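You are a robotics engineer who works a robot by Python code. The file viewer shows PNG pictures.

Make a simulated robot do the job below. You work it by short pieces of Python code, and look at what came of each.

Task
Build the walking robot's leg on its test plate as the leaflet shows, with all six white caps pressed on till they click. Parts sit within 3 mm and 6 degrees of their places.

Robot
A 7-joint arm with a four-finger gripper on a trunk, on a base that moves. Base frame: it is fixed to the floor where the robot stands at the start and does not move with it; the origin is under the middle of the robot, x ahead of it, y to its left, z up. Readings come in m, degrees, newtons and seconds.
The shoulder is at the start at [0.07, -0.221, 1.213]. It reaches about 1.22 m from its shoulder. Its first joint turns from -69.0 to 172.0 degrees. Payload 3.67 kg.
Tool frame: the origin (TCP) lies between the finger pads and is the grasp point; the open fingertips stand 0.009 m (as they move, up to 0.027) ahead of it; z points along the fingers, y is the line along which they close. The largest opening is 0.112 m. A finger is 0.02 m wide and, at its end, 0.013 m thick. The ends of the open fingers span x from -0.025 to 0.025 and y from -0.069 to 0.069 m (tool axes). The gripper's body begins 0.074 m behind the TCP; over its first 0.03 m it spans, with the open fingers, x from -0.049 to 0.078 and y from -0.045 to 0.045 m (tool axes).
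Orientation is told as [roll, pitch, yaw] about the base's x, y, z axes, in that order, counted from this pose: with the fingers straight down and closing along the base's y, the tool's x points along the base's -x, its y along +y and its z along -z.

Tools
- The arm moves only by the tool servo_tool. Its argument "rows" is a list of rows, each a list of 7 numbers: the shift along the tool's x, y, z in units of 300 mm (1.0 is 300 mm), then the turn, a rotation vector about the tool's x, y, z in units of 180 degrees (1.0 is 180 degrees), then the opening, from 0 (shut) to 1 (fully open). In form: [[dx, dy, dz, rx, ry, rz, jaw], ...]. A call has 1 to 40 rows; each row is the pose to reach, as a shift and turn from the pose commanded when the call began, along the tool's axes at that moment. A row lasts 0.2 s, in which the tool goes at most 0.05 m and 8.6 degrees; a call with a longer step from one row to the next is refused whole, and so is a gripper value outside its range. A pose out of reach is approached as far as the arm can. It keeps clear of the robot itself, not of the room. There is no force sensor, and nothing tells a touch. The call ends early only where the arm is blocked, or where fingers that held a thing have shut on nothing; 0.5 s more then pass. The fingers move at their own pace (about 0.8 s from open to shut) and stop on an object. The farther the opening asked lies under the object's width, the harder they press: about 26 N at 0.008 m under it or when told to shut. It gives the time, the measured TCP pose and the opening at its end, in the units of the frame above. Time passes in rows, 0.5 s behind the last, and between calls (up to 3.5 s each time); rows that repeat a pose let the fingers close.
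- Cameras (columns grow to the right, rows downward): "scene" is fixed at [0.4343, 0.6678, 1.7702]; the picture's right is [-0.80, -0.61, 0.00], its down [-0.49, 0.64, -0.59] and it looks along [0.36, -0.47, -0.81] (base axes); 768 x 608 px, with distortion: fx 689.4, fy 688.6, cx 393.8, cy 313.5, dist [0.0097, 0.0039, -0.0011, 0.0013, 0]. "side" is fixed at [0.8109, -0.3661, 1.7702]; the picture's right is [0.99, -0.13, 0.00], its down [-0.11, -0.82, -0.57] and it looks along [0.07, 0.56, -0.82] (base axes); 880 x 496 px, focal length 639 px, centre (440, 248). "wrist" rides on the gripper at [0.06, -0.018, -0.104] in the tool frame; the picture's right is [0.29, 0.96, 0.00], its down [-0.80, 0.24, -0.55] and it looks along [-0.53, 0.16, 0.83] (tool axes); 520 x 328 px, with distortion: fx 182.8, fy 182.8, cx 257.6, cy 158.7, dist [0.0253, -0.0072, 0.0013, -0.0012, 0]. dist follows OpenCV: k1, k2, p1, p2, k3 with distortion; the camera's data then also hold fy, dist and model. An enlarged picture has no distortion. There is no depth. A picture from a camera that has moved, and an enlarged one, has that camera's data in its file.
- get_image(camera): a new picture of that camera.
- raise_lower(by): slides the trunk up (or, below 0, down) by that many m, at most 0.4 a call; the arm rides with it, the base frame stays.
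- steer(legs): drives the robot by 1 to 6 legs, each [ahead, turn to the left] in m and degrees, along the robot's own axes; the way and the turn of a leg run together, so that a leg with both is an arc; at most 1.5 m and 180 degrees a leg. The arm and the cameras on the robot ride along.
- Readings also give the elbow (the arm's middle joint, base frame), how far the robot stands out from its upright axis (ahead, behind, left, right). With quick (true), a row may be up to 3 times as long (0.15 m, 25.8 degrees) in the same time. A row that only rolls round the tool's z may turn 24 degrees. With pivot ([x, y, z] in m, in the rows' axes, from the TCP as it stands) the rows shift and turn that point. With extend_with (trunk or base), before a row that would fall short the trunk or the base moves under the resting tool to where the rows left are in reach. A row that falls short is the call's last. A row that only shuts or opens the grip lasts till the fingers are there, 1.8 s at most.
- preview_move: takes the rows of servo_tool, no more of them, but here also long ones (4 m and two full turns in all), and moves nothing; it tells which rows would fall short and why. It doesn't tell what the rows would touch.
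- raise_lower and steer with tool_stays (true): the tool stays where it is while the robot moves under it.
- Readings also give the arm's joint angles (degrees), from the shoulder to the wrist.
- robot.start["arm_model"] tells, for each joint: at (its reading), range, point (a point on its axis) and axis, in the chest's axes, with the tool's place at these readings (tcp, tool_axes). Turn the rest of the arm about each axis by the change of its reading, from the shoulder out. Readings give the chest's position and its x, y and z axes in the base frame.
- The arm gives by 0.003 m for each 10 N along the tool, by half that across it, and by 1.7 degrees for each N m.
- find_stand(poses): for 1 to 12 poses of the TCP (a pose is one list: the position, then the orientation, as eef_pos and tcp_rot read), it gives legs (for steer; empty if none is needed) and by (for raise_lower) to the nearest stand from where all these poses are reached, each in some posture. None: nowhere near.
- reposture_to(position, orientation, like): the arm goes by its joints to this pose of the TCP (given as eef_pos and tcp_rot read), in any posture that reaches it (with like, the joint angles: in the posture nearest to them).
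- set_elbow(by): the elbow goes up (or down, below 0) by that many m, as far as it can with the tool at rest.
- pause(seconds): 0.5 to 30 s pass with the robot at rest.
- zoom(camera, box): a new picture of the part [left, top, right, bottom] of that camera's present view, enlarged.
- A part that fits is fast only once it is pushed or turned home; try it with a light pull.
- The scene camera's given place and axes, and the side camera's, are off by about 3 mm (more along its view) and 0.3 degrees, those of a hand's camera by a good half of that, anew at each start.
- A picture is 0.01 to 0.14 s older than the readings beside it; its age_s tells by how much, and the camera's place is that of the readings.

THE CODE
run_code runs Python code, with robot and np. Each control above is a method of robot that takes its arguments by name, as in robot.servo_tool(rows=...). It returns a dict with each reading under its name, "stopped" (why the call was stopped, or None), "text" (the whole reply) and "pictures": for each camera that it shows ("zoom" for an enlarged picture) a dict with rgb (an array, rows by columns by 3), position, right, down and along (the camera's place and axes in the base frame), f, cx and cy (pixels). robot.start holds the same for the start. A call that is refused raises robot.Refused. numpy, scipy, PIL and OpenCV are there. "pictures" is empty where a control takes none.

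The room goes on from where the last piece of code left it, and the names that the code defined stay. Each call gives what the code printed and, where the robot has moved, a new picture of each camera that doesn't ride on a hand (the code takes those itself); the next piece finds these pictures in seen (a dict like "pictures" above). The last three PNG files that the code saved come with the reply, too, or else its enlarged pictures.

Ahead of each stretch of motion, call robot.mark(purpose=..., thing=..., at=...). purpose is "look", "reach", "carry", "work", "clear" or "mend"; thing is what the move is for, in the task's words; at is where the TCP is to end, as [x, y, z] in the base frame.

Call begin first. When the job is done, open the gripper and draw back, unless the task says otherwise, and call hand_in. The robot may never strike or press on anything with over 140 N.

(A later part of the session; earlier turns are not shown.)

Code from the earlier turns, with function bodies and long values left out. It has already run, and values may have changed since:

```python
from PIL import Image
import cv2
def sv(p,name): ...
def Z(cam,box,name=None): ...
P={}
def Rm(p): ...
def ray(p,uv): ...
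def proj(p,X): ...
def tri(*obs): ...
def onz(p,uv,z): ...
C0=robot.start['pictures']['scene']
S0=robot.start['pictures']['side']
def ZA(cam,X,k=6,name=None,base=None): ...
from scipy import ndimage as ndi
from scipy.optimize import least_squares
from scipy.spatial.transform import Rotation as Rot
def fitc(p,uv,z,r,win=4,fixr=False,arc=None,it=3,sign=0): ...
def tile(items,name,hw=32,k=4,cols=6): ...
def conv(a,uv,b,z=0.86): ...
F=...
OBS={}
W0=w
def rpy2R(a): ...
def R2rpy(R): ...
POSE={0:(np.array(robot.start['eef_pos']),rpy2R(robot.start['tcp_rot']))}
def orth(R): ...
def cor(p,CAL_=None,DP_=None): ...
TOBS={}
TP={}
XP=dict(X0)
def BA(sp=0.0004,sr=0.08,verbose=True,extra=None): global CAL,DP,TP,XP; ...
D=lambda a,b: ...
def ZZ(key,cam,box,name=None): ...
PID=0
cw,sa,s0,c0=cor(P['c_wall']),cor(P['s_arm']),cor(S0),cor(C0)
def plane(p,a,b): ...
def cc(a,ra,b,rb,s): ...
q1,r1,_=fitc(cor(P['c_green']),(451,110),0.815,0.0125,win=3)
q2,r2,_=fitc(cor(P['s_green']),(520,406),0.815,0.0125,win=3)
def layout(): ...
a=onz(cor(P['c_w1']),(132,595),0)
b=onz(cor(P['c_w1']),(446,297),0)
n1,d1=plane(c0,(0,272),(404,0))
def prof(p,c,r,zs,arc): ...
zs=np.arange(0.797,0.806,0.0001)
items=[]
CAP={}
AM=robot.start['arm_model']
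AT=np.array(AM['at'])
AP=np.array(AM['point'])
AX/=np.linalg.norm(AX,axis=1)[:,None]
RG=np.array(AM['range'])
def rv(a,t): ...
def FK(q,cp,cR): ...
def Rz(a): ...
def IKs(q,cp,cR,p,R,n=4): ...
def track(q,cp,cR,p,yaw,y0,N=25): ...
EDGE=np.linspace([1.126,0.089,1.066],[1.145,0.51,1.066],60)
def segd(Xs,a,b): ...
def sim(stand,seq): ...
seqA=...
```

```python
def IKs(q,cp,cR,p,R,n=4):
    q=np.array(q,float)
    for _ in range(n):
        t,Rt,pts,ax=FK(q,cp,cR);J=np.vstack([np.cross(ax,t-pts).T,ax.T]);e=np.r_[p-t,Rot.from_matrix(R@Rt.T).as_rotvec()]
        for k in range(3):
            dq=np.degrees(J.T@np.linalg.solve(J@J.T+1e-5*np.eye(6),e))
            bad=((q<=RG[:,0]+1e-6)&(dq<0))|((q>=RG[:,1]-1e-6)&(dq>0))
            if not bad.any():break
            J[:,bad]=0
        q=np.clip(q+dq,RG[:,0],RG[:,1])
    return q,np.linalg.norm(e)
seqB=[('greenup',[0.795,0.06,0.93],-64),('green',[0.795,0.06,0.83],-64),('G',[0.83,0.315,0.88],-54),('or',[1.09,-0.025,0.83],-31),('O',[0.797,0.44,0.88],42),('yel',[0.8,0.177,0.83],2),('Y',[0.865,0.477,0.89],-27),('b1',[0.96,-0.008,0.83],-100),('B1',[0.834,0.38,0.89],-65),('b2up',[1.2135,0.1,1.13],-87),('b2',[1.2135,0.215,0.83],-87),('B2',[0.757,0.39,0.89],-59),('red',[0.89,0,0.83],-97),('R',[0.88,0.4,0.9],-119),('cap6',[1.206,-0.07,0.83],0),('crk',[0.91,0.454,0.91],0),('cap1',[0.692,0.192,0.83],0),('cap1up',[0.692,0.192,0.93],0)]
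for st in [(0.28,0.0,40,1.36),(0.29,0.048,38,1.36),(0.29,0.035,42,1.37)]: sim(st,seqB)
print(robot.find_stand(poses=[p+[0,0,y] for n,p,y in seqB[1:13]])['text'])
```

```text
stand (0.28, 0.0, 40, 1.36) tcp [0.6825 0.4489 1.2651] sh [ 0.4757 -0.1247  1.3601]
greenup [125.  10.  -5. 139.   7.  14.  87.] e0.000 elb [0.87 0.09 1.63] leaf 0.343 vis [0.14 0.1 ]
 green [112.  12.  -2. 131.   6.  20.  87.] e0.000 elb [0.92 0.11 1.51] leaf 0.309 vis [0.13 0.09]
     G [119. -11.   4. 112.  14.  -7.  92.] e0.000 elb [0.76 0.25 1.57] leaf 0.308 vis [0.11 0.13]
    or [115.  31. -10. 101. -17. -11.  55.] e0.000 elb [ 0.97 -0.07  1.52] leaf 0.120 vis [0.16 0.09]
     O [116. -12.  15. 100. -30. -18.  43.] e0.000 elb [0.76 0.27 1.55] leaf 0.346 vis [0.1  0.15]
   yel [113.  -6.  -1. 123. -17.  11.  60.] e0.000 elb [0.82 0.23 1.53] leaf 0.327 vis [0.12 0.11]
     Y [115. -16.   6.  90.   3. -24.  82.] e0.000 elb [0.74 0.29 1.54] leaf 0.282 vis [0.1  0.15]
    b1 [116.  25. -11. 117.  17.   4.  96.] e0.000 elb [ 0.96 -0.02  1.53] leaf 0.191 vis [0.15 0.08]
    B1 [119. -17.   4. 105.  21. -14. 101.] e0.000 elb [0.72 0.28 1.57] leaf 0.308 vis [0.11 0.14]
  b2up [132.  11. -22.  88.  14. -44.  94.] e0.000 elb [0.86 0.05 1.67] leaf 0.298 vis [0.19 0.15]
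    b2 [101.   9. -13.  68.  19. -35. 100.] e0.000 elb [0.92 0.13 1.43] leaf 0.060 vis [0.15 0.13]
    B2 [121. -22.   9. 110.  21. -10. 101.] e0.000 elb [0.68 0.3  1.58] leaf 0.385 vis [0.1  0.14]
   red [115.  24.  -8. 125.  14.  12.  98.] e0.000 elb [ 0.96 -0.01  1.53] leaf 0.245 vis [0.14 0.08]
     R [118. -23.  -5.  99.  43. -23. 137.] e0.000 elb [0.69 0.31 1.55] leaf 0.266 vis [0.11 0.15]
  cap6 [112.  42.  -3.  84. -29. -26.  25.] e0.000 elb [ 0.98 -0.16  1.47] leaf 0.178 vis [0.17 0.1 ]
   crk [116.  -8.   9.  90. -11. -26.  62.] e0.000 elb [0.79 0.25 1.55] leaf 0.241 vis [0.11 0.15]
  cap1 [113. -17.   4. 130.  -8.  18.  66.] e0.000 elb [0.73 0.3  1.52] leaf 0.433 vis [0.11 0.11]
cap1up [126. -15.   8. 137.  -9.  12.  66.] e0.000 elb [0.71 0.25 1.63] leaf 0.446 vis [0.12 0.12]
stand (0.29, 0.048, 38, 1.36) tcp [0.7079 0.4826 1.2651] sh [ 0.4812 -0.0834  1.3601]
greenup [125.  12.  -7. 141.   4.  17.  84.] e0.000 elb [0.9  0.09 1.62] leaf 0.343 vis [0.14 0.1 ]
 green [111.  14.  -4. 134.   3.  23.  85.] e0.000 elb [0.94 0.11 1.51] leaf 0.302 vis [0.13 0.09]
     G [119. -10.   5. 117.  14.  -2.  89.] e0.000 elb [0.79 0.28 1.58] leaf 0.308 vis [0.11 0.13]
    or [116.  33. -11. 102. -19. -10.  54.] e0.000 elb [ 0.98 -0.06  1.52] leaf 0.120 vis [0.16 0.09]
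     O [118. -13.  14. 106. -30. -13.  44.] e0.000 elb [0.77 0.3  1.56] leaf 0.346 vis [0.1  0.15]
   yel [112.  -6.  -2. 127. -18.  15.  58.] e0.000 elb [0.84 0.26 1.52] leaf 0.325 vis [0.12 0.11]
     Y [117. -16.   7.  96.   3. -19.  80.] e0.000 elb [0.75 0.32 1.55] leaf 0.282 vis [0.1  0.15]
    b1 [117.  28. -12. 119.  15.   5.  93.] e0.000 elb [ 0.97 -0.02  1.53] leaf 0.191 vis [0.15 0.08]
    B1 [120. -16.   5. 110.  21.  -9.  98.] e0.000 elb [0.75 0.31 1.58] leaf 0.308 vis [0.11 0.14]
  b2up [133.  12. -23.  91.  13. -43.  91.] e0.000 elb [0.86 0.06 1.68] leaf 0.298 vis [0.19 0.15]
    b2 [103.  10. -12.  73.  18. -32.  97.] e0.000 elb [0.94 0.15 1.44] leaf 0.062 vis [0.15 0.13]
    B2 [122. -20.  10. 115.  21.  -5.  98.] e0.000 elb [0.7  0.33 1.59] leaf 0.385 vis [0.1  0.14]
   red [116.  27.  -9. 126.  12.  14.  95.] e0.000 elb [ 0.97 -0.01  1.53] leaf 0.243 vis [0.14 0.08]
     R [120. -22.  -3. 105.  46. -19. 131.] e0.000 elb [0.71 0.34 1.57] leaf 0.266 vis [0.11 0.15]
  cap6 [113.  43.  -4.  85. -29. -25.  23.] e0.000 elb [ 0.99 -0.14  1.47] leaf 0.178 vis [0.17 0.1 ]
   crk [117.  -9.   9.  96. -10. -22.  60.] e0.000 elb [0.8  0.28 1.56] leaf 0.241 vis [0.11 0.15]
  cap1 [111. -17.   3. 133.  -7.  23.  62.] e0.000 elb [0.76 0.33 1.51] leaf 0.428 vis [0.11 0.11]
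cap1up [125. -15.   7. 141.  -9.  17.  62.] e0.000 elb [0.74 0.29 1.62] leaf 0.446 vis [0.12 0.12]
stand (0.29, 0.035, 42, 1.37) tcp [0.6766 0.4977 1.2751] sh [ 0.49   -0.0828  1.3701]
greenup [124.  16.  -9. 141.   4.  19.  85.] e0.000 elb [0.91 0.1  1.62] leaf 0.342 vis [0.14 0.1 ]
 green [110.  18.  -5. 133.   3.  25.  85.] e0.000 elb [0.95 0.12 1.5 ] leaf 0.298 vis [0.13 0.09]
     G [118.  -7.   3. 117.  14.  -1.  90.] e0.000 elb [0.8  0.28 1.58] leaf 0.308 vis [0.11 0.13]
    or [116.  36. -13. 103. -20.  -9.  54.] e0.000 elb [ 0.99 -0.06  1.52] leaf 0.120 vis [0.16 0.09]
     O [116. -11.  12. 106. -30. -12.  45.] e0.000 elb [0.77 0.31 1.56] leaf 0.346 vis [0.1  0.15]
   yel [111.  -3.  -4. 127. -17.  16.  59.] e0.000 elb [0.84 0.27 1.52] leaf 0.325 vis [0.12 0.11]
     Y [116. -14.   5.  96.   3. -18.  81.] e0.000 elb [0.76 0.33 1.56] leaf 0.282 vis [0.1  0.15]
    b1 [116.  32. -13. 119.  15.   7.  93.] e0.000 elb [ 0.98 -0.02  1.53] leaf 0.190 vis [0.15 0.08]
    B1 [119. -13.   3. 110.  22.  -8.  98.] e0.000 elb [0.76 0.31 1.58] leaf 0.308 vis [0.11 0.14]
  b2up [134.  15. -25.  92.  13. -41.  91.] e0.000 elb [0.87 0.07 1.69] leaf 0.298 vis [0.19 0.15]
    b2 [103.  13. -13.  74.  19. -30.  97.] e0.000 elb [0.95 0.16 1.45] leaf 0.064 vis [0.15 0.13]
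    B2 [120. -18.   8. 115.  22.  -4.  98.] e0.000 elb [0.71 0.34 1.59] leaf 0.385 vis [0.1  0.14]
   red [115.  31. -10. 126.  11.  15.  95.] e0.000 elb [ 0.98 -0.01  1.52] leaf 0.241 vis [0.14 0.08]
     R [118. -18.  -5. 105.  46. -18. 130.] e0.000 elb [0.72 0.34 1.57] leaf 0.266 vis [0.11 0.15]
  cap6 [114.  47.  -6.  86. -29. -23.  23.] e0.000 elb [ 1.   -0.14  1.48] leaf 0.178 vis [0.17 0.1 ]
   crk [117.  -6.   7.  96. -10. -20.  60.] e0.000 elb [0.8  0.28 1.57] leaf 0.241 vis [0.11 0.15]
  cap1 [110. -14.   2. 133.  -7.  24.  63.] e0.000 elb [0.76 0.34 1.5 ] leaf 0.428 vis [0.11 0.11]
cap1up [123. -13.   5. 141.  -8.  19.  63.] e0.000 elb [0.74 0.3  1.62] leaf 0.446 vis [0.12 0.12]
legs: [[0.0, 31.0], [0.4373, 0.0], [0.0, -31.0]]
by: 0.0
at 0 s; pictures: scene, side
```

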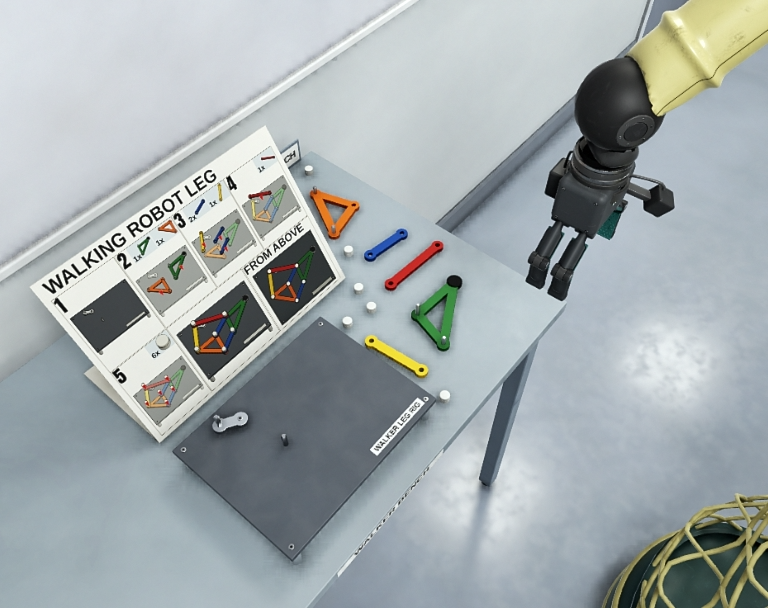

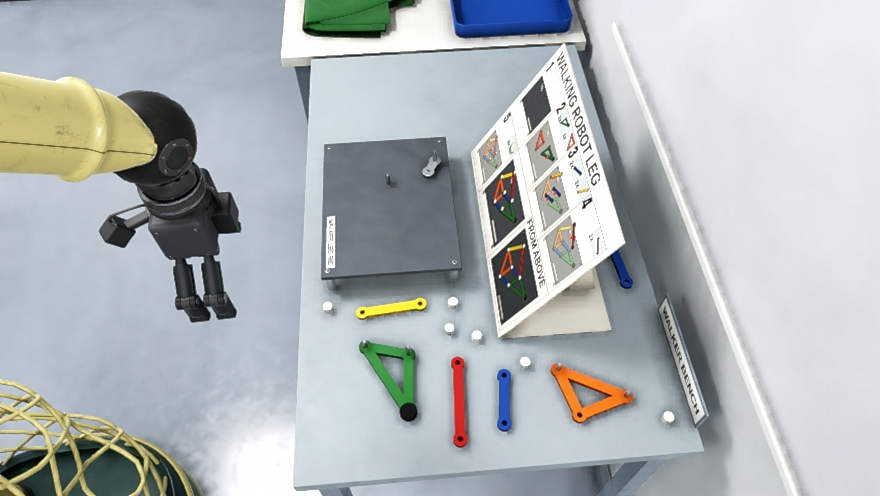

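```python
from scipy.spatial import ConvexHull
TH=np.linspace(0,2*np.pi,90,endpoint=False)
def cappts(c,R,h,fl=0.0018,Rc=np.eye(3)):
    pr=[(R,-h)]+[(R-fl+fl*np.cos(a),-fl+fl*np.sin(a)) for a in np.linspace(0,np.pi/2,6)]
    return np.vstack([np.c_[r*np.cos(TH),r*np.sin(TH),z+0*TH] for r,z in pr])@Rc.T+c
def hullpts(p,X,n=70):
    q=proj(p,X);v=q[ConvexHull(q).vertices];v=np.vstack([v,v[:1]]);s=np.r_[0,np.cumsum(np.linalg.norm(np.diff(v,axis=0),axis=1))]
    ss=np.linspace(0,s[-1],n,endpoint=False);Q=np.c_[np.interp(ss,s,v[:,0]),np.interp(ss,s,v[:,1])]
    t=np.roll(Q,-1,0)-np.roll(Q,1,0);N=np.c_[t[:,1],-t[:,0]];N/=np.linalg.norm(N,axis=1)[:,None];return Q,N
def edge(img,Q,N,w,sign=0):
    s=np.arange(-w,w+.01,0.1);L=Q[:,None]+s[None,:,None]*N[:,None]
    a=np.stack([ndi.map_coordinates(img[...,j],[L[...,1]+.5*N[:,None,1],L[...,0]+.5*N[:,None,0]],order=1,mode='nearest')-ndi.map_coordinates(img[...,j],[L[...,1]-.5*N[:,None,1],L[...,0]-.5*N[:,None,0]],order=1,mode='nearest') for j in range(3)],-1)
    g=np.linalg.norm(a,axis=-1) if sign==0 else sign*a.sum(-1)
    i=g.argmax(1);return L[np.arange(len(Q)),i],g.max(1)
def fitcap(ps,c,R=0.0088,h=0.013,free=True):
    x=np.r_[c,R,h];ims=[ndi.gaussian_filter(p['rgb'].astype(float),(.7,.7,0)) for p in ps]
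    for w in (9,4,2,2):
        E=[]
        for p,im in zip(ps,ims):
            Q,N=hullpts(p,cappts(x[:3],x[3],x[4]));E.append((edge(im,Q,N,w,-1)[0],N))
        def f(y):
            X=cappts(y[:3],y[3],y[4]);return np.concatenate([(e*N).sum(1)-(proj(p,X)@N.T).max(0) for p,(e,N) in zip(ps,E)]+[(y[3:]-[R,h])/(1e-3 if free and w<5 else 1e-6)])
        x=least_squares(f,x,loss='cauchy',f_scale=w/4,x_scale=1e-3).x
    return x
def tile2(items,name,hw=55,k=2,cols=4):
    T=[]
    for p,c,Q,lab in items:
        M=np.array([[k,0,-(c[0]-hw)*k],[0,k,-(c[1]-hw)*k]],float);t=cv2.warpAffine(p['rgb'],M,(int(2*hw*k),int(2*hw*k)),flags=cv2.INTER_CUBIC)
        for q in Q:cv2.circle(t,tuple(int(round(x)) for x in M@np.r_[q,1]),1,(255,0,255),-1)
        cv2.putText(t,lab,(2,12),0,0.45,(0,255,255),1);T.append(t)
    while len(T)%cols:T.append(T[0]*0)
    Image.fromarray(np.vstack([np.hstack(T[i:i+cols]) for i in range(0,len(T),cols)])).save(name)
items=[]
for n in CAP:
    ps=[cor(P['c_'+n]),cor(P['s_'+n])];x=fitcap(ps,np.r_[CAP[n][:2],0.815]);print(n,x.round(5));CAP[n]=x[:3]
    OBS[n]=[(k+n,proj(p,x[:3])) for k,p in zip(['c_','s_'],ps)];XP[n]=x[:3]
    for p in ps:
        Q,_=hullpts(p,cappts(x[:3],x[3],x[4]),30);items.append((p,Q.mean(0),Q,n))
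tile2(items,'a.png')
PASS={n:OBS.pop(n) for n in list(CAP)}
PASS['foot']=[('c_green',q1),('s_green',q2)]
def ZP(key,cam,X,k=6,name=None):
    p=ZA(cam,X,k,name,base={'scene':cor(C0),'side':cor(S0)}.get(cam) or WB);p.update(cam=cam,pid=PID);P[key]=p;return cor(p)
t,R=POSE[0]
ZP('c_body0','scene',t+R@[0,0.04,-0.1],6,'b.png');ZP('s_body0','side',t+R@[0,-0.04,-0.1],6,'c.png');
```

```text
cap1 [0.6914 0.192  0.8163 0.0084 0.0139]
cap2 [0.9052 0.1733 0.816  0.0085 0.0132]
cap3 [0.8923 0.1241 0.8161 0.0085 0.0133]
cap4 [0.9357 0.1048 0.8161 0.0085 0.0134]
cap5 [1.0057 0.0475 0.8161 0.0084 0.0132]
cap6 [ 1.2059 -0.0712  0.816   0.0085  0.0131]
at 0 s; pictures: a.png, b.png, c.png
```

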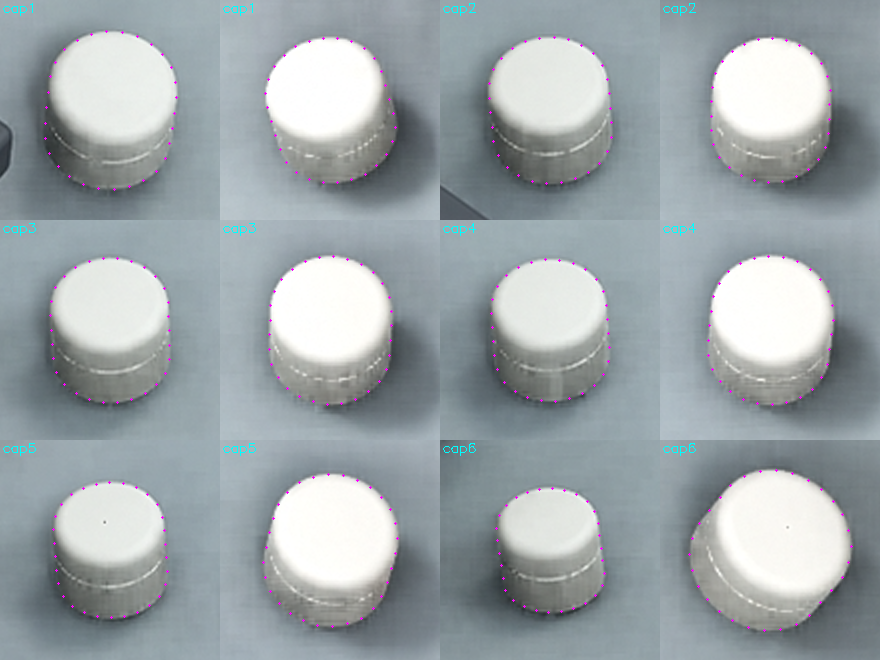

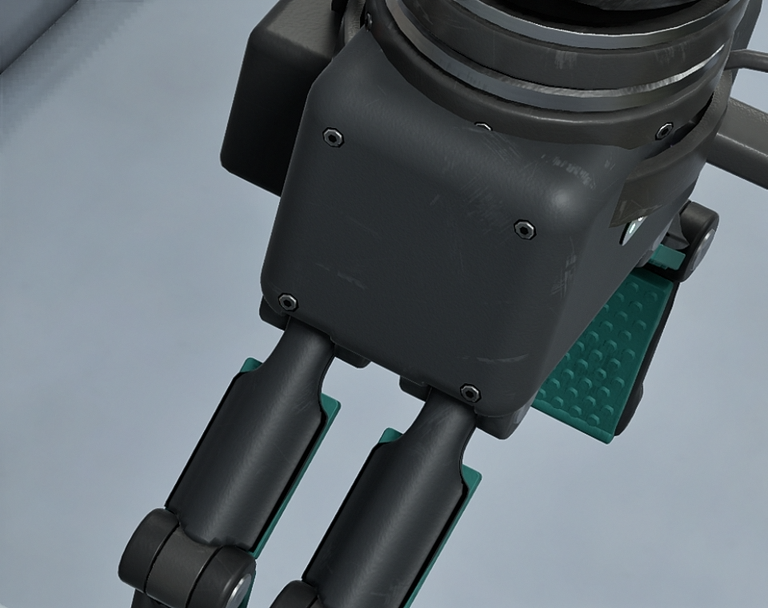

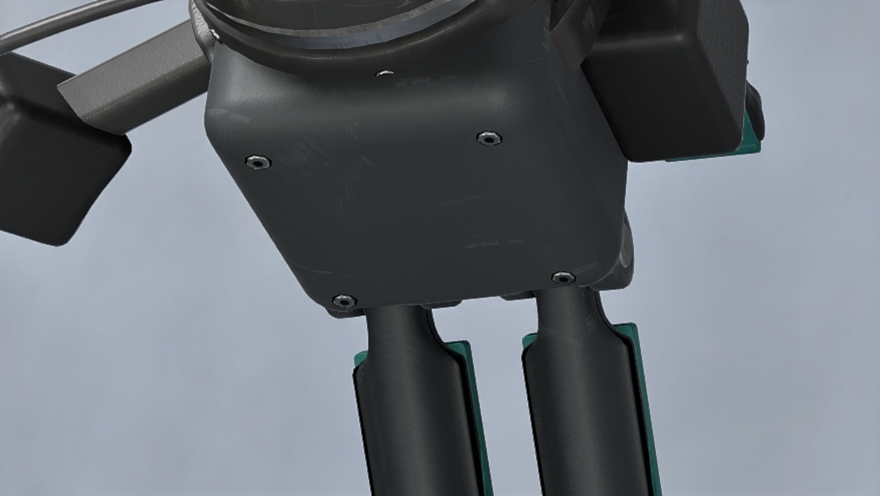

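```python
def darkc(p,uv,r=4.5):
    g=ndi.gaussian_filter(p['rgb'].astype(float).mean(2),0.6);uv=np.array(uv,float)
    yy,xx=np.mgrid[:g.shape[0],:g.shape[1]]
    for _ in range(6):
        m=(xx-uv[0])**2+(yy-uv[1])**2<r*r;v=g[m];wt=np.clip((v.min()+0.45*(np.percentile(v,85)-v.min()))-v,0,None)
        uv=np.array([(xx[m]*wt).sum(),(yy[m]*wt).sum()])/wt.sum()
    return uv
items=[]
for n,k,uv in [('Pmu','c_body0',(332,137)),('Ppu','c_body0',(524,229)),('Pml','c_body0',(287,302)),('Ppl','c_body0',(470,394)),('Mpu','s_body0',(258,162)),('Mmu','s_body0',(489,139)),('Mpl','s_body0',(344,302)),('Mml','s_body0',(563,279))]:
    q=darkc(P[k],uv,5);TOBS[n]=[(k,q)];items.append((P[k],q,[q],n))
    o,d=ray(cor(P[k]),q);o=R.T@(o-t);d=R.T@d;y=0.04 if n[0]=='P' else -0.04;TP[n]=o+d*(y-o[1])/d[1];print(n,q,TP[n])
tile2(items,'a.png',hw=18,k=5)
def sym(C,D_,X,T):
    r=[]
    for l in 'ul':
        A=np.array([T[a+b+l]*[1 if b=='p' else -1,1 if a=='P' else -1,1] for a in 'PM' for b in 'pm']);r.append(((A-A.mean(0))/0.0001).ravel())
    r.append((T['Ppu']-T['Ppl'])[:2]/0.0002)
    return r
o=BA(extra=sym)
for n in TP:print(n,TP[n])
for n in ['piv','crk','gT','oH']:print(n,XP[n])
```

```text
Pmu [331.926  138.1744] [-0.0178  0.04   -0.1311]
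Ppu [523.5987 230.3441] [ 0.0202  0.04   -0.1311]
Pml [286.9342 302.9109] [-0.0179  0.04   -0.0891]
Ppl [469.1971 393.8314] [ 0.0201  0.04   -0.0891]
Mpu [257.5112 163.475 ] [ 0.0209 -0.04   -0.1289]
Mmu [488.7536 139.6687] [-0.0173 -0.04   -0.1291]
Mpl [344.1467 302.2178] [ 0.0208 -0.04   -0.0868]
Mml [563.212  279.2091] [-0.0174 -0.04   -0.0869]
cost 5.134062235077346 n 54
scene [-1.4012 -0.2562  1.7599] [-0.2162  0.2026  0.1376]
side [ 0.7595 -0.8483  0.4024] [-0.1178  0.0246 -0.0578]
wrist [0.4553 0.2159 0.9111] [-0.0479  0.0682 -0.0467]
pose 0 [-0.09 -0.04 -0.01] [ 0.03 -0.06  0.04]
outl []
Pmu [-0.019   0.0406 -0.1304]
Ppu [ 0.019   0.0406 -0.1303]
Pml [-0.019   0.0406 -0.0883]
Ppl [ 0.019   0.0406 -0.0883]
Mpu [ 0.019  -0.0406 -0.1303]
Mmu [-0.019  -0.0406 -0.1304]
Mpl [ 0.019  -0.0406 -0.0883]
Mml [-0.019  -0.0406 -0.0883]
piv [0.8181 0.4173 0.882 ]
crk [0.9109 0.4551 0.8913]
gT [0.8205 0.0881 0.8371]
oH [ 1.0723 -0.0486  0.8103]
at 0 s; pictures: a.png
```

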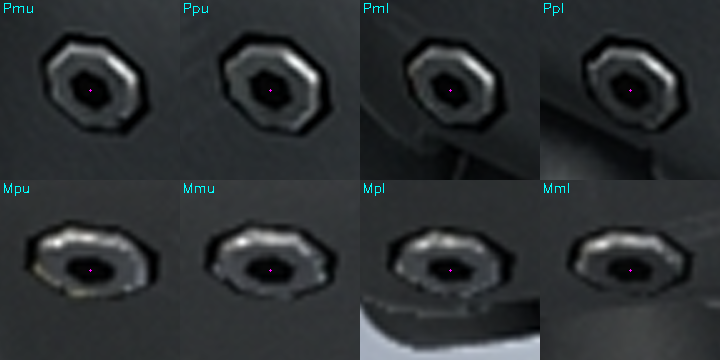

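```python
robot.mark(purpose='reach',thing='green triangle',at=[0.795,0.06,0.83])
r=robot.raise_lower(by=0.14,tool_stays=True);print(r['text'])
r=robot.steer(legs=[[0.21,0],[0.10,42]]);print(r['text']);LAST=r
```

```text
time_s: 2.5
eef_pos: [0.597, 0.0861, 1.1164]
tcp_rot: [0.0, 0.1, -0.1]
width: 0.112
joint angles: [142.2, -10.1, 30.3, 113.5, -21.7, -30.7, 48.9]
elbow: [0.4066, -0.1136, 1.7325]
trunk travel left (down, up): [-0.801, 0.039]
robot x, y, heading: [0.0004, -0.0024, -0.0]
stands out: [0.666, 0.28, 0.3, 0.3]
chest position: [0.0002, 0.0009, 1.3503]
chest axes: [[1.0, 0.0, -0.0002], [0.0, 1.0, 0.0], [0.0002, 0.0, 1.0]]
time_s: 6.6
eef_pos: [0.6856, 0.5022, 1.1185]
tcp_rot: [0.0, -0.1, 42.5]
width: 0.112
joint angles: [142.4, -10.0, 30.2, 113.6, -21.6, -30.8, 48.7]
elbow: [0.6802, 0.2245, 1.7324]
trunk travel left (down, up): [-0.799, 0.041]
robot x, y, heading: [0.3017, 0.0346, 42.7]
stands out: [0.667, 0.28, 0.3, 0.3]
chest position: [0.3023, 0.0346, 1.3511]
chest axes: [[0.7376, 0.6752, -0.0005], [-0.6752, 0.7376, -0.0001], [0.0003, 0.0004, 1.0]]
at 7 s; pictures: scene, side
```

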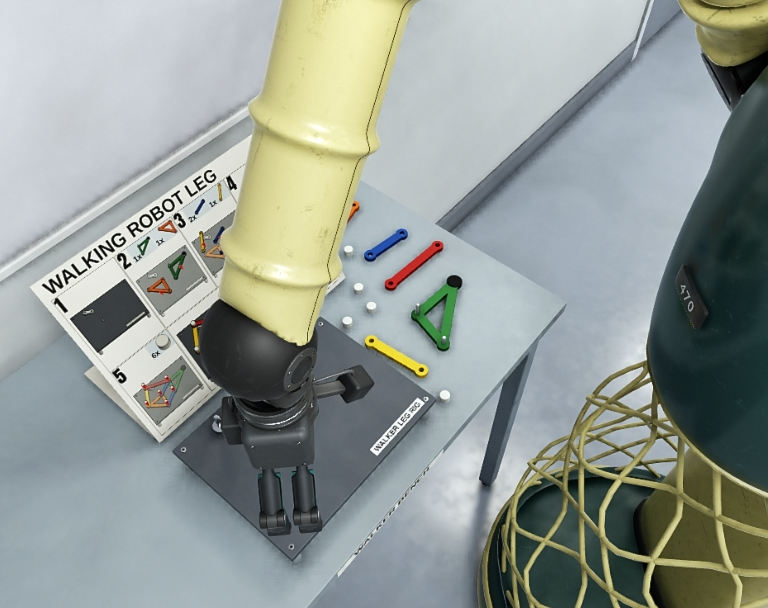

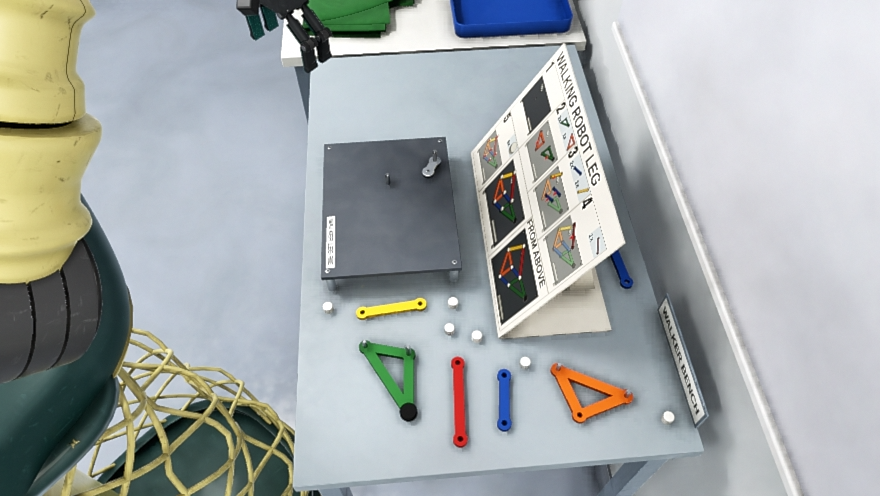

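```python
def newpose():
    global PID,WB,LAST
    r=robot.get_image(camera='wrist');PID+=1;WB=r['pictures']['wrist'];WB.update(cam='wrist',pid=PID);P['w%d'%PID]=WB
    rr=r if 'eef_pos' in r else LAST
    POSE[PID]=(np.array(rr['eef_pos']),rpy2R(rr['tcp_rot']));return POSE[PID]
t,R=newpose();print(robot.get_image(camera='wrist')['text'])
print(R.T@(WB['position']-t), Rm(WB)@R)
sv(WB,'a.png')
ZP('c_body1','scene',t+R@[0,0.04,-0.1],6,'b.png')
items=[]
p=cor(P['c_body1'])
for n in ['Pmu','Ppu','Pml','Ppl']:
    q=proj(p,t+R@TP[n]);items.append((p,q,[q],n))
for n in ['piv','crk','crkc','scrNL','scrFL','scrNR','scrFR']:
    p=ZP('w1_'+n,'wrist',XP[n]);q=proj(p,XP[n]);items.append((p,q,[q],n))
tile2(items,'c.png',hw=30,k=4)
```

```text
taken
[ 0.0589 -0.0194 -0.1047] [[ 0.2878  0.9577 -0.0004]
 [-0.7988  0.2399 -0.5517]
 [-0.5282  0.1592  0.834 ]]
at 7 s; pictures: a.png, b.png, c.png
```

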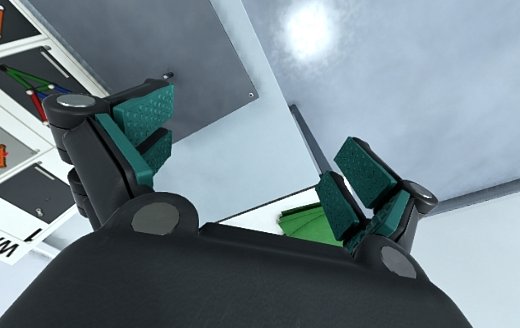

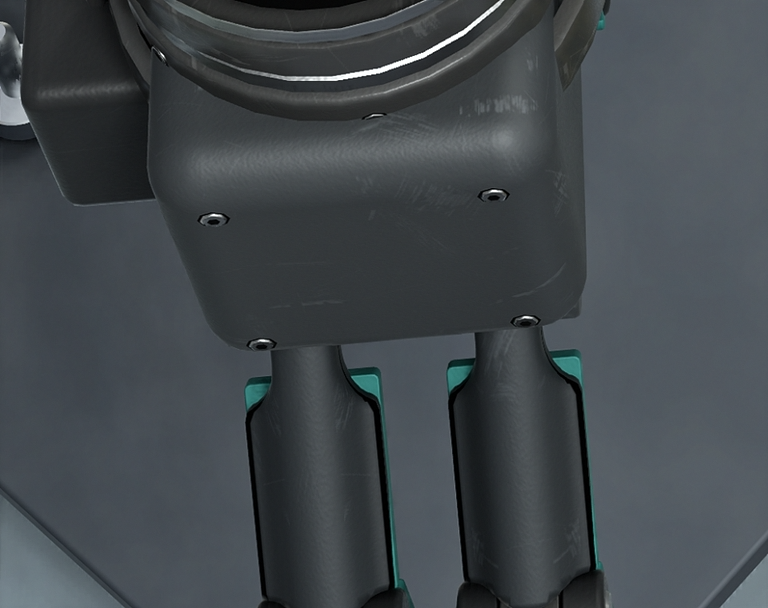

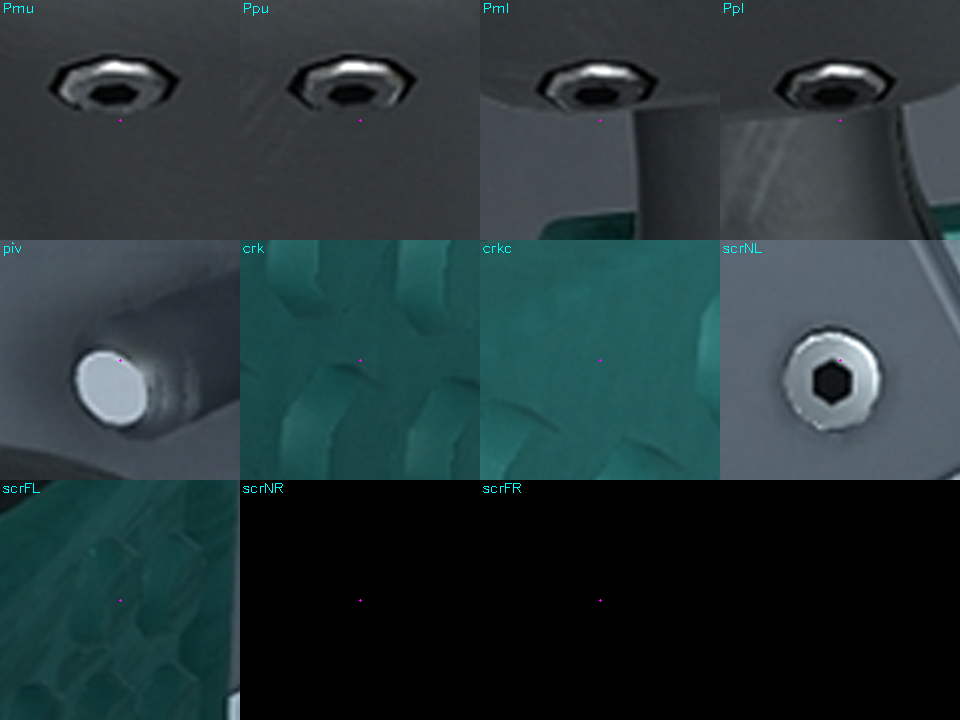

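```python
READ={0:POSE[0],1:POSE[1]}
MP=np.array([0.06,-0.018,-0.104]);MR=orth((Rm(W0)@READ[0][1]+Rm(WB)@READ[1][1])/2)
def campose(w):
    R=orth(Rm(w)).T@MR;return np.array(w['position'])-R@MP,R
POSE[0]=campose(W0);POSE[1]=campose(WB);DP={}
for i in (0,1):print(POSE[i][0],R2rpy(POSE[i][1]),READ[i][0],R2rpy(READ[i][1]))
CMDS={}
def newpose():
    global PID,WB
    r=robot.get_image(camera='wrist');PID+=1;WB=r['pictures']['wrist'];WB.update(cam='wrist',pid=PID);P['w%d'%PID]=WB
    READ[PID]=(np.array(LAST['eef_pos']),rpy2R(LAST['tcp_rot']));POSE[PID]=campose(WB);CMDS[PID]=(CMD[0].copy(),CMD[1].copy())
    print('pid',PID,'cmd',CMD[0],R2rpy(CMD[1]).round(2),'| cam-cmd',((POSE[PID][0]-CMD[0])*1000).round(1),(R2rpy(POSE[PID][1])-R2rpy(CMD[1])).round(2),'| read-cmd',((READ[PID][0]-CMD[0])*1000).round(1),(R2rpy(READ[PID][1])-R2rpy(CMD[1])).round(2))
    return POSE[PID]
def true(pid=None):
    pid=PID if pid is None else pid;t,R=POSE[pid];d=DP.get(pid,np.zeros(6));return t+d[:3],Rot.from_rotvec(d[3:]).as_matrix()@R
def ext(C,D_,X,T):
    r=sym(C,D_,X,T)
    for i,d in D_.items():
        t,R=POSE[i];r.append((t+d[:3]-READ[i][0])/0.0008);r.append((d[3:]+Rot.from_matrix(R@READ[i][1].T).as_rotvec())/np.radians(0.12))
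    return r
for n,uv in [('Pmu',(213,221)),('Ppu',(493,197)),('Pml',(261,346)),('Ppl',(525,322))]:TOBS[n].append(('c_body1',darkc(P['c_body1'],uv,4.5)))
for n,off in [('piv',(-2.3,6.7)),('scrNL',(-2,5.5))]:
    k='w1_'+n;p=cor(P[k]);q,rr,e=fitc(p,proj(p,XP[n])+off,XP[n][2],F[n][1],win=3,sign=-1 if n=='piv' else 1);print(q,rr,e);OBS[n].append((k,q))
o=BA(sp=0.0008,sr=0.1,extra=ext)
def updpass():
    for n,ob in PASS.items():XP[n]=tri(*[(cor(P[k]),q) for k,q in ob])[0]
updpass()
for n in ['piv','crk','gT','oH']:print(n,XP[n])
CMD=[true(1)[0].copy(),rpy2R([0,0,42.45])];JAW=0.112
def mkrows(wps,yaw=None,jaw=None,v=0.04,blend=0.04,acc=0.012,rpy=None,yr=(0,1),jr=(0,0.8),vend=None):
    pts=[CMD[0]]+[np.array(w,float) for w in wps];path=[pts[0]]
    for i in range(1,len(pts)-1):
        a,b,c=pts[i-1:i+2];la,lc=np.linalg.norm(a-b),np.linalg.norm(c-b);bl=blend[i-1] if hasattr(blend,'__len__') else blend
        p0=b+(a-b)/la*min(bl,la*.5);p2=b+(c-b)/lc*min(bl,lc*.5)
        path+=[(1-s)**2*p0+2*s*(1-s)*b+s*s*p2 for s in np.linspace(0,1,15)]
    path=np.array(path+[pts[-1]]);s=np.r_[0,np.cumsum(np.linalg.norm(np.diff(path,axis=0),axis=1))];L=max(s[-1],1e-6)
    r0=R2rpy(CMD[1]);r1=np.array(rpy,float) if rpy is not None else np.r_[r0[:2],r0[2] if yaw is None else yaw]
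    dr=r1-r0
    if abs(dr[2])>200:dr[2]=(dr[2]+180)%360-180
    g=np.linspace(0,L,2001);sm=lambda u:(lambda x:0.5*x+0.5*x*x*(3-2*x))(np.clip(u,0,1))
    fr=sm((g/L-yr[0])/(yr[1]-yr[0]));rate=np.abs(np.gradient(fr,g))*np.linalg.norm(dr)
    vm=np.minimum(v,8.0/np.maximum(rate,1e-9))
    if vend: vm=np.where(L-g<vend[0],np.minimum(vm,vend[1]),vm)
    vm[0]=vm[-1]=min(0.001,vm.min());ds=g[1]
    for i in range(1,len(g)):vm[i]=min(vm[i],np.sqrt(vm[i-1]**2+2*acc*ds))
    for i in range(len(g)-2,-1,-1):vm[i]=min(vm[i],np.sqrt(vm[i+1]**2+2*acc*ds))
    T=np.r_[0,np.cumsum(2*ds/(vm[1:]+vm[:-1]))];n=max(1,int(np.ceil(T[-1]-0.02)));j1=JAW if jaw is None else jaw;rows=[]
    for k in range(1,n+1):
        sk=np.interp(T[-1]*k/n,T,g);p=np.array([np.interp(sk,s,path[:,j]) for j in range(3)]);Rk=rpy2R(r0+dr*np.interp(sk,g,fr))
        jw=JAW+(j1-JAW)*np.clip((sk/L-jr[0])/(jr[1]-jr[0]),0,1)
        rows.append([float(x) for x in np.r_[CMD[1].T@(p-CMD[0])/0.3,Rot.from_matrix(CMD[1].T@Rk).as_rotvec()/np.pi,np.clip(jw/0.112,0,1)]])
    return rows,[pts[-1].copy(),rpy2R(r1)],j1
def show(r):print({k:r[k] for k in ['stopped','time_s','eef_pos','tcp_rot','width','joint angles','elbow','chest position'] if k in r})
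def go(wps,then=None,**kw):
    global CMD,JAW,LAST
    rows,c,j=mkrows(wps,**kw)
    if then is not None:rows.append(rows[-1][:6]+[then/0.112]);j=then
    LAST=robot.servo_tool(rows=rows);CMD=c;JAW=j;show(LAST)
    if LAST['stopped'] or np.linalg.norm(np.array(LAST['eef_pos'])-c[0])>0.012:print(LAST['text']);raise RuntimeError('short')
    return LAST
def grip(w):
    global JAW,LAST
    LAST=robot.servo_tool(rows=[[0,0,0,0,0,0,w/0.112]]);JAW=w;show(LAST)
ang=lambda v:np.degrees(np.arctan2(v[1],v[0]))
def trigrasp(a,b,c):
    a,b,c=a[:2],b[:2],c[:2];u=(b-a)/np.linalg.norm(b-a);f=a+u*((c-a)@u);h=np.linalg.norm(c-f);n=(c-f)/h
    return f+n*(h+0.0098-0.008)/2,ang(u),h+0.0178
gc,gy,gw=trigrasp(XP['gS'],XP['foot'],XP['gT']);print(gc,gy,gw)
rows,_,_=mkrows([np.r_[gc,0.95],np.r_[gc,0.868]],yaw=gy,jaw=0.083,yr=(0,0.9));print(len(rows));print(robot.preview_move(rows=rows)['text'])
```

```text
[0.5973 0.0846 1.1182] [ 0.0399  0.0051 -0.0724] [0.598  0.085  1.1183] [ 0.   0.1 -0.1]
[0.6873 0.5017 1.1191] [-0.0398 -0.0052 42.4724] [0.6856 0.5022 1.1185] [ 0.  -0.1 42.5]
[251.8433 166.4605] 0.002423253066031125 0.03266409864935925
[255.3637 165.7833] 0.00165572059310077 0.061523278295018066
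cost 7.847646246912365 n 60
scene [-1.3105 -0.368   0.0659] [-0.2233  0.1953  0.1525]
side [ 0.6169 -0.7306 -1.2618] [-0.1111  0.0435 -0.0554]
wrist [ 0.3362 -0.4897  0.2242] [-0.0749  0.0655 -0.0198]
pose 0 [0.36 0.22 0.17] [ 0.   -0.03  0.05]
pose 1 [-1.07  0.14 -0.5 ] [ 0.02  0.02 -0.03]
outl []
piv [0.8183 0.4177 0.8819]
crk [0.9112 0.4555 0.8912]
gT [0.8205 0.088  0.8368]
oH [ 1.0728 -0.049   0.8099]
[0.798  0.0768] -63.66847477455167 0.06998975716258353
19
every row is in reach
at 7 s; pictures: scene, side
```

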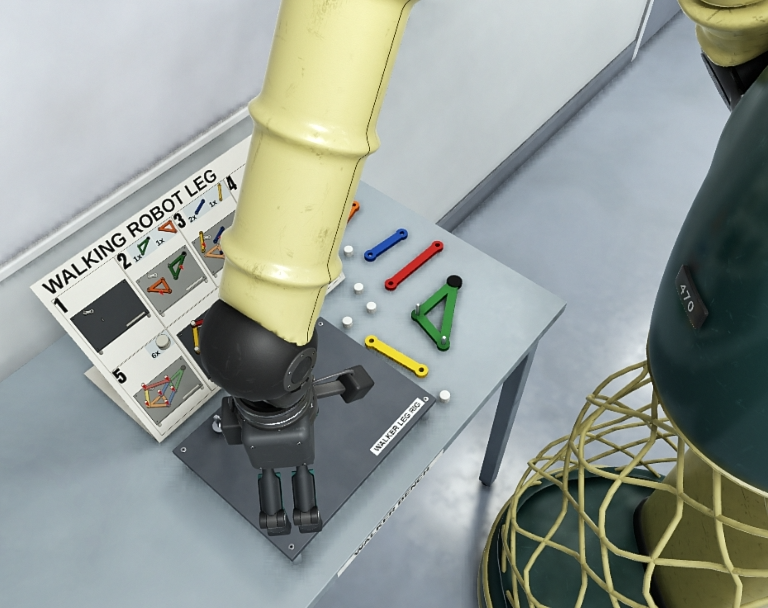

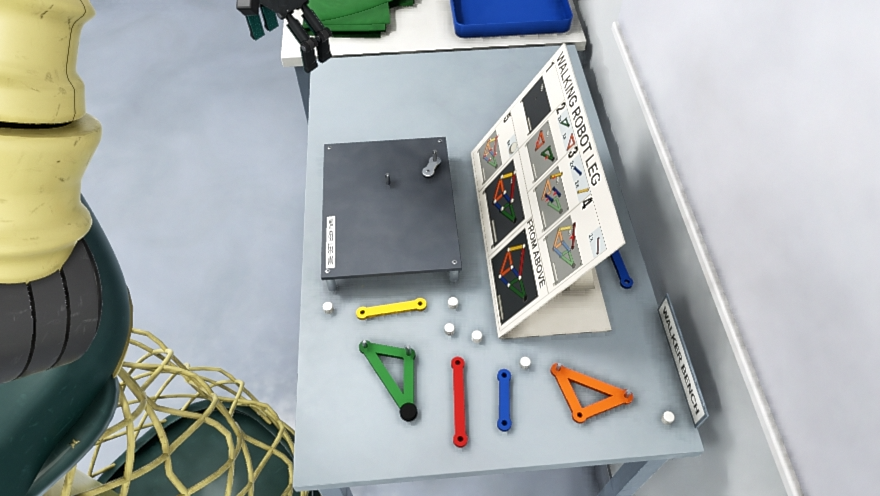

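```python
robot.mark(purpose='reach',thing='green triangle',at=[float(gc[0]),float(gc[1]),0.827])
go([np.r_[gc,0.95],np.r_[gc,0.862]],yaw=gy,jaw=0.083,yr=(0,0.9))
t,R=newpose();sv(WB,'a.png')
ZP('c_f2','scene',t+R@[0,0,-0.04],4,'b.png');ZP('s_f2','side',t+R@[0,0,-0.04],3.5,'c.png');
```

```text
{'stopped': None, 'time_s': 10.9, 'eef_pos': [0.7971, 0.0765, 0.8627], 'tcp_rot': [0.1, 0.1, -63.4], 'width': 0.082, 'joint angles': [116.2, 15.2, -5.2, 138.2, 5.0, 23.1, 85.4], 'elbow': [0.9403, 0.132, 1.5427], 'chest position': [0.301, 0.034, 1.3518]}
pid 2 cmd [0.798  0.0768 0.862 ] [  0.     0.   -63.67] | cam-cmd [-1.5 -1.1  1.7] [ 0.13 -0.03  0.28] | read-cmd [-0.9 -0.3  0.7] [0.1  0.1  0.27]
at 11 s; pictures: scene, side, a.png, b.png, c.png
```

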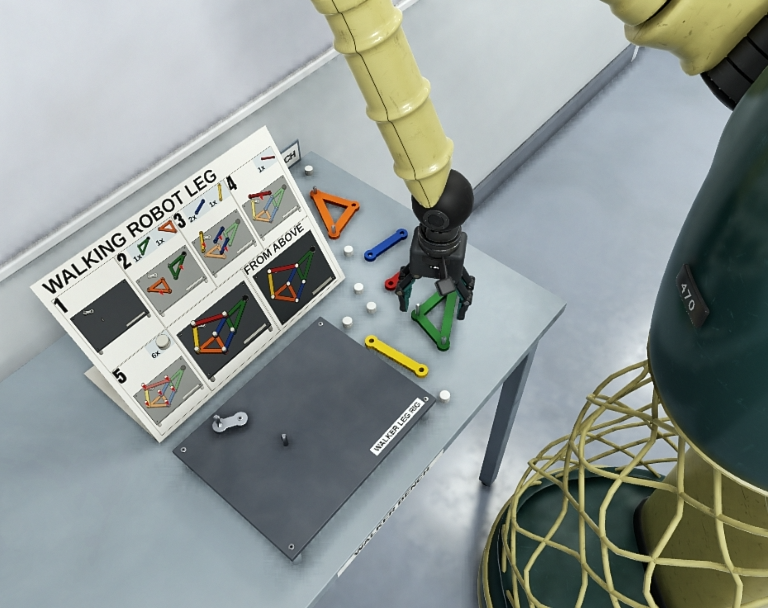

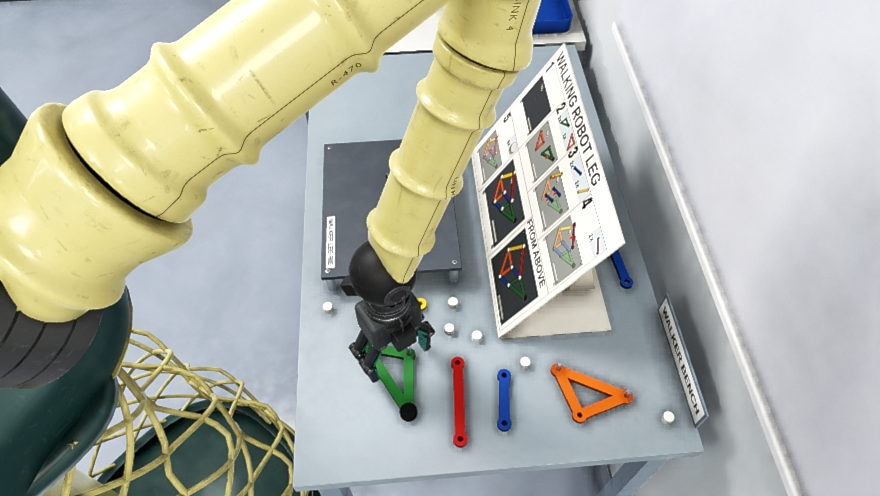

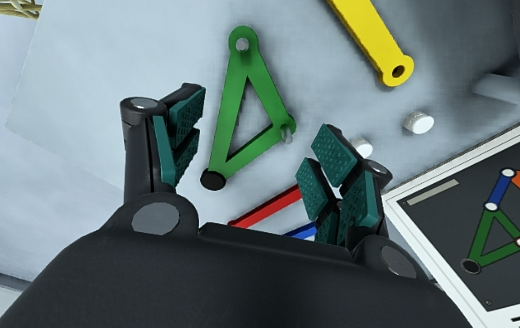

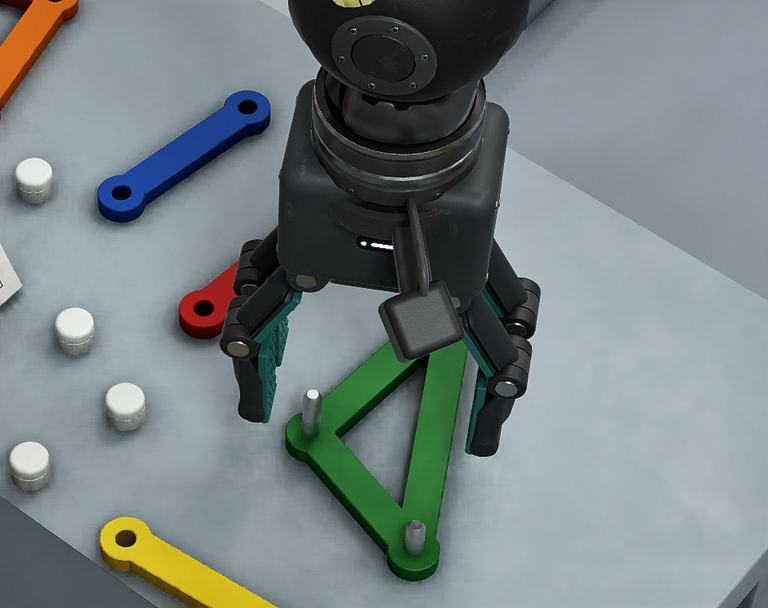

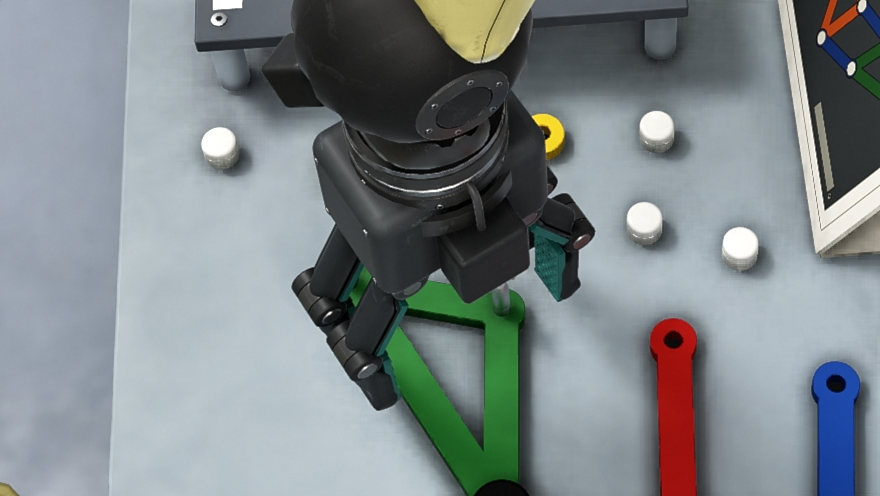

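```python
def findc(p,X,r,srch=0.003,sign=0,arc=None):
    img=ndi.gaussian_filter(p['rgb'].astype(float),(1.2,1.2,0));gx=np.gradient(img,axis=1);gy_=np.gradient(img,axis=0)
    th=np.linspace(0,2*np.pi,48,endpoint=False);Q=proj(p,X+r*np.c_[np.cos(th),np.sin(th),0*th]);c=proj(p,X)
    t=np.roll(Q,-1,0)-np.roll(Q,1,0);N=np.c_[t[:,1],-t[:,0]];N/=np.linalg.norm(N,axis=1)[:,None];N*=np.sign(((Q-c)*N).sum(1))[:,None]
    sc=p['f']/np.dot(X-p['position'],p['along']);w=max(3,int(srch*sc));g=np.arange(-w,w+1);O=np.stack(np.meshgrid(g,g),-1).reshape(-1,2)
    L=Q[None]+O[:,None];a=np.stack([ndi.map_coordinates(gx[...,j],[L[...,1],L[...,0]],order=1)*N[:,0]+ndi.map_coordinates(gy_[...,j],[L[...,1],L[...,0]],order=1)*N[:,1] for j in range(3)],-1)
    s=np.linalg.norm(a,axis=-1) if sign==0 else np.clip(sign*a.sum(-1),0,None)
    uv=c+O[np.sqrt(s).sum(1).argmax()]
    return fitc(p,uv,X[2],r,win=max(2,0.0003*sc),sign=sign,arc=arc)
RAD=lambda n:{0.0025:0.0024,0.0045:0.00438,0.0018:0.00163}[F[n][1]]
def addobs(names,cam='wrist',name='a.png',srch=0.003):
    items=[]
    for n in names:
        k='%s%d_%s'%({'wrist':'w','scene':'c','side':'s'}[cam],PID,n);p=ZP(k,cam,XP[n],6 if cam!='wrist' else 5)
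        q,rr,e=findc(p,XP[n],RAD(n),srch,sign=0 if F[n][1]==0.0025 else 1);ok=abs(rr-RAD(n))<0.00025 and e<0.13
        print(n,((onz(p,q,XP[n][2])-XP[n])*1000).round(2),round(rr*1000,2),round(e,2),ok)
        OBS[n]=[o for o in OBS[n] if o[0]!=k]
        if ok:OBS[n].append((k,q))
        items.append((p,q,XP[n][2],rr,n))
    if name:tile(items,name,hw=50,k=2,cols=4)
addobs(['gT','gS','y2'])
o=BA(sp=0.0008,sr=0.1,extra=ext);updpass();t,R=true();print(t,R2rpy(R),(t-CMD[0])*1000)
def draw(p,Xs,name,lines=False):
    im=p['rgb'].copy()
    for q in np.atleast_2d(proj(p,Xs)):
        if abs(q).max()<5000:cv2.circle(im,(int(round(q[0])),int(round(q[1]))),2,(255,0,255),-1)
    Image.fromarray(im).save(name)
pad=lambda y,zs:np.array([t+R@[x,y,z] for x in(-.025,-.005,.005,.025) for z in zs])
p=ZP('w2_padP','wrist',t+R@[0,0.041,0.005],3);draw(p,pad(0.041,[0.02,0.01,0]),'b.png')
p=ZP('w2_padM','wrist',t+R@[0.005,-0.041,0.005],3);draw(p,pad(-0.041,[0.02,0.01,0]),'c.png')
```

```text
gT [-0.58  0.09  0.  ] 2.47 0.06 True
gS [-1.04  0.1   0.  ] 2.43 0.02 True
y2 [-0.77  0.6   0.  ] 4.39 0.03 True
cost 10.04624331539938 n 63
scene [-1.223  -0.2913  0.369 ] [-0.231   0.1907  0.1295]
side [ 0.326  -0.8473 -0.3449] [-0.093   0.0333 -0.0756]
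wrist [ 0.5047 -0.3295  0.2668] [-0.0707  0.0655 -0.0027]
pose 0 [0.31 0.48 0.21] [-0.01 -0.02  0.08]
pose 1 [-1.24  0.1  -0.48] [ 0.01  0.02 -0.01]
pose 2 [ 0.52  0.16 -0.53] [ 0.04  0.02 -0.06]
outl []
[0.797  0.0758 0.8631] [  0.1284   0.0197 -63.4501] [-0.9523 -0.9695  1.1377]
at 11 s; pictures: a.png, b.png, c.png
```

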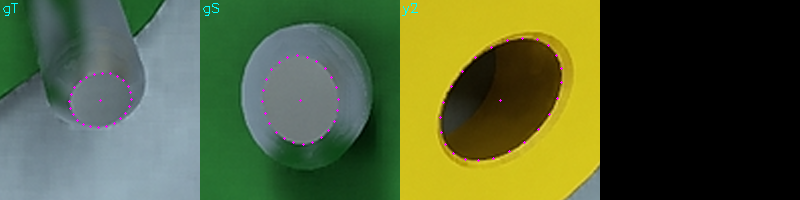

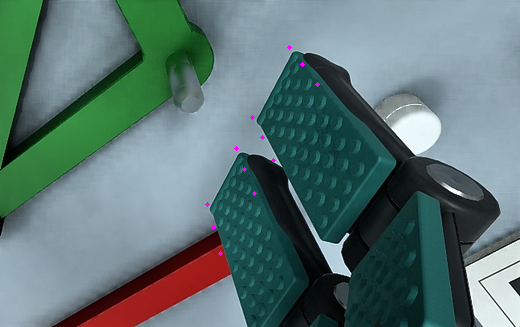

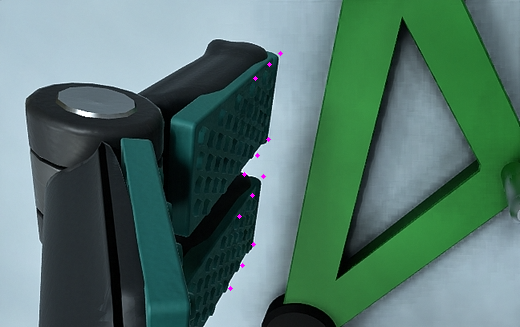

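```python
def toolray(p,uv,pid=None):
    t,R=true(p['pid'] if pid is None else pid);o,d=ray(p,uv);return R.T@(o-t),R.T@d
def onplane(p,uv,i,val):
    o,d=toolray(p,uv);return o+d*(val-o[i])/d[i]
def tritool(*obs):
    A=np.zeros((3,3));b=np.zeros(3);L=[]
    for p,uv in obs:
        o,d=toolray(p,uv);M=np.eye(3)-np.outer(d,d);A+=M;b+=M@o;L.append((o,M))
    X=np.linalg.solve(A,b);return X,[round(float(np.linalg.norm(M@(X-o)))*1000,2) for o,M in L]
pp,pm,cf,sf,wb=cor(P['w2_padP']),cor(P['w2_padM']),cor(P['c_f2']),cor(P['s_f2']),cor(WB)
for uv,x in [((296,51),.025),((257,121),.005),((240,152),-.005),((209,208),-.025)]:print(onplane(pp,uv,0,x))
print('P tip',tritool((pp,(296,51)),(cf,(269,422))),tritool((pp,(209,208)),(sf,(558,300))))
print('M tip',tritool((pm,(278,53)),(cf,(466,455))))
print('knuckle M',tritool((pm,(96,101)),(cf,(506,388))),'P',tritool((pp,(449,182)),(cf,(237,349))))
print('base P',tritool((wb,(398,262)),(cf,(306,280))),onplane(wb,(155,218),0,0.026))
print('open knuckle',onplane(cor(W0),(78,100),0,0.026))
```

```text
[0.025  0.0422 0.0181]
[0.005  0.0418 0.0181]
[-0.005   0.0417  0.0183]
[-0.025   0.0414  0.0183]
P tip (array([0.0257, 0.041 , 0.0162]), [0.23, 0.23]) (array([-0.0245,  0.0417,  0.0177]), [0.55, 0.55])
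M tip (array([ 0.0247, -0.0415,  0.0201]), [0.05, 0.05])
knuckle M (array([ 0.0264, -0.0537, -0.0312]), [0.11, 0.11]) P (array([ 0.025,  0.055, -0.029]), [0.09, 0.09])
base P (array([ 0.0262,  0.0283, -0.0801]), [0.16, 0.16]) [ 0.026  -0.0282 -0.0798]
open knuckle [ 0.026  -0.069  -0.0414]
at 11 s; pictures: none, as the robot has not moved
```

```python
tip=lambda w:-0.0294+np.sqrt(0.0562**2-(w/2-0.015)**2)
ZT=XP['y2'][2]-0.008;print(ZT)
gc,gy,gw=trigrasp(XP['gS'],XP['foot'],XP['gT'])
OFF=true()[0]-CMD[0]
tg=np.r_[gc,ZT+0.001+tip(0.069)];print(tg)
robot.mark(purpose='reach',thing='green triangle',at=tg.tolist())
go([tg-OFF],yaw=gy-0.2,v=0.015,acc=0.006,then=0.061)
t,R=newpose();sv(WB,'a.png')
ZP('c_f3','scene',t+R@[0,0,0.0],6,'b.png');ZP('s_f3','side',t+R@[-0.02,0,0.0],5,'c.png');
```

```text
0.8023532758784194
[0.7977 0.0773 0.8267]
{'stopped': None, 'time_s': 12.7, 'eef_pos': [0.7974, 0.0784, 0.8257], 'tcp_rot': [0.1, 0.2, -63.9], 'width': 0.0701, 'joint angles': [111.3, 16.0, -3.7, 134.9, 5.4, 24.7, 85.2], 'elbow': [0.9544, 0.1327, 1.4991], 'chest position': [0.3011, 0.034, 1.3518]}
pid 3 cmd [0.7986 0.0783 0.8255] [  0.     0.   -63.85] | cam-cmd [-1.4  0.5  0. ] [ 0.04  0.07 -0.13] | read-cmd [-1.2  0.1  0.2] [ 0.1   0.2  -0.05]
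at 13 s; pictures: scene, side, a.png, b.png, c.png
```

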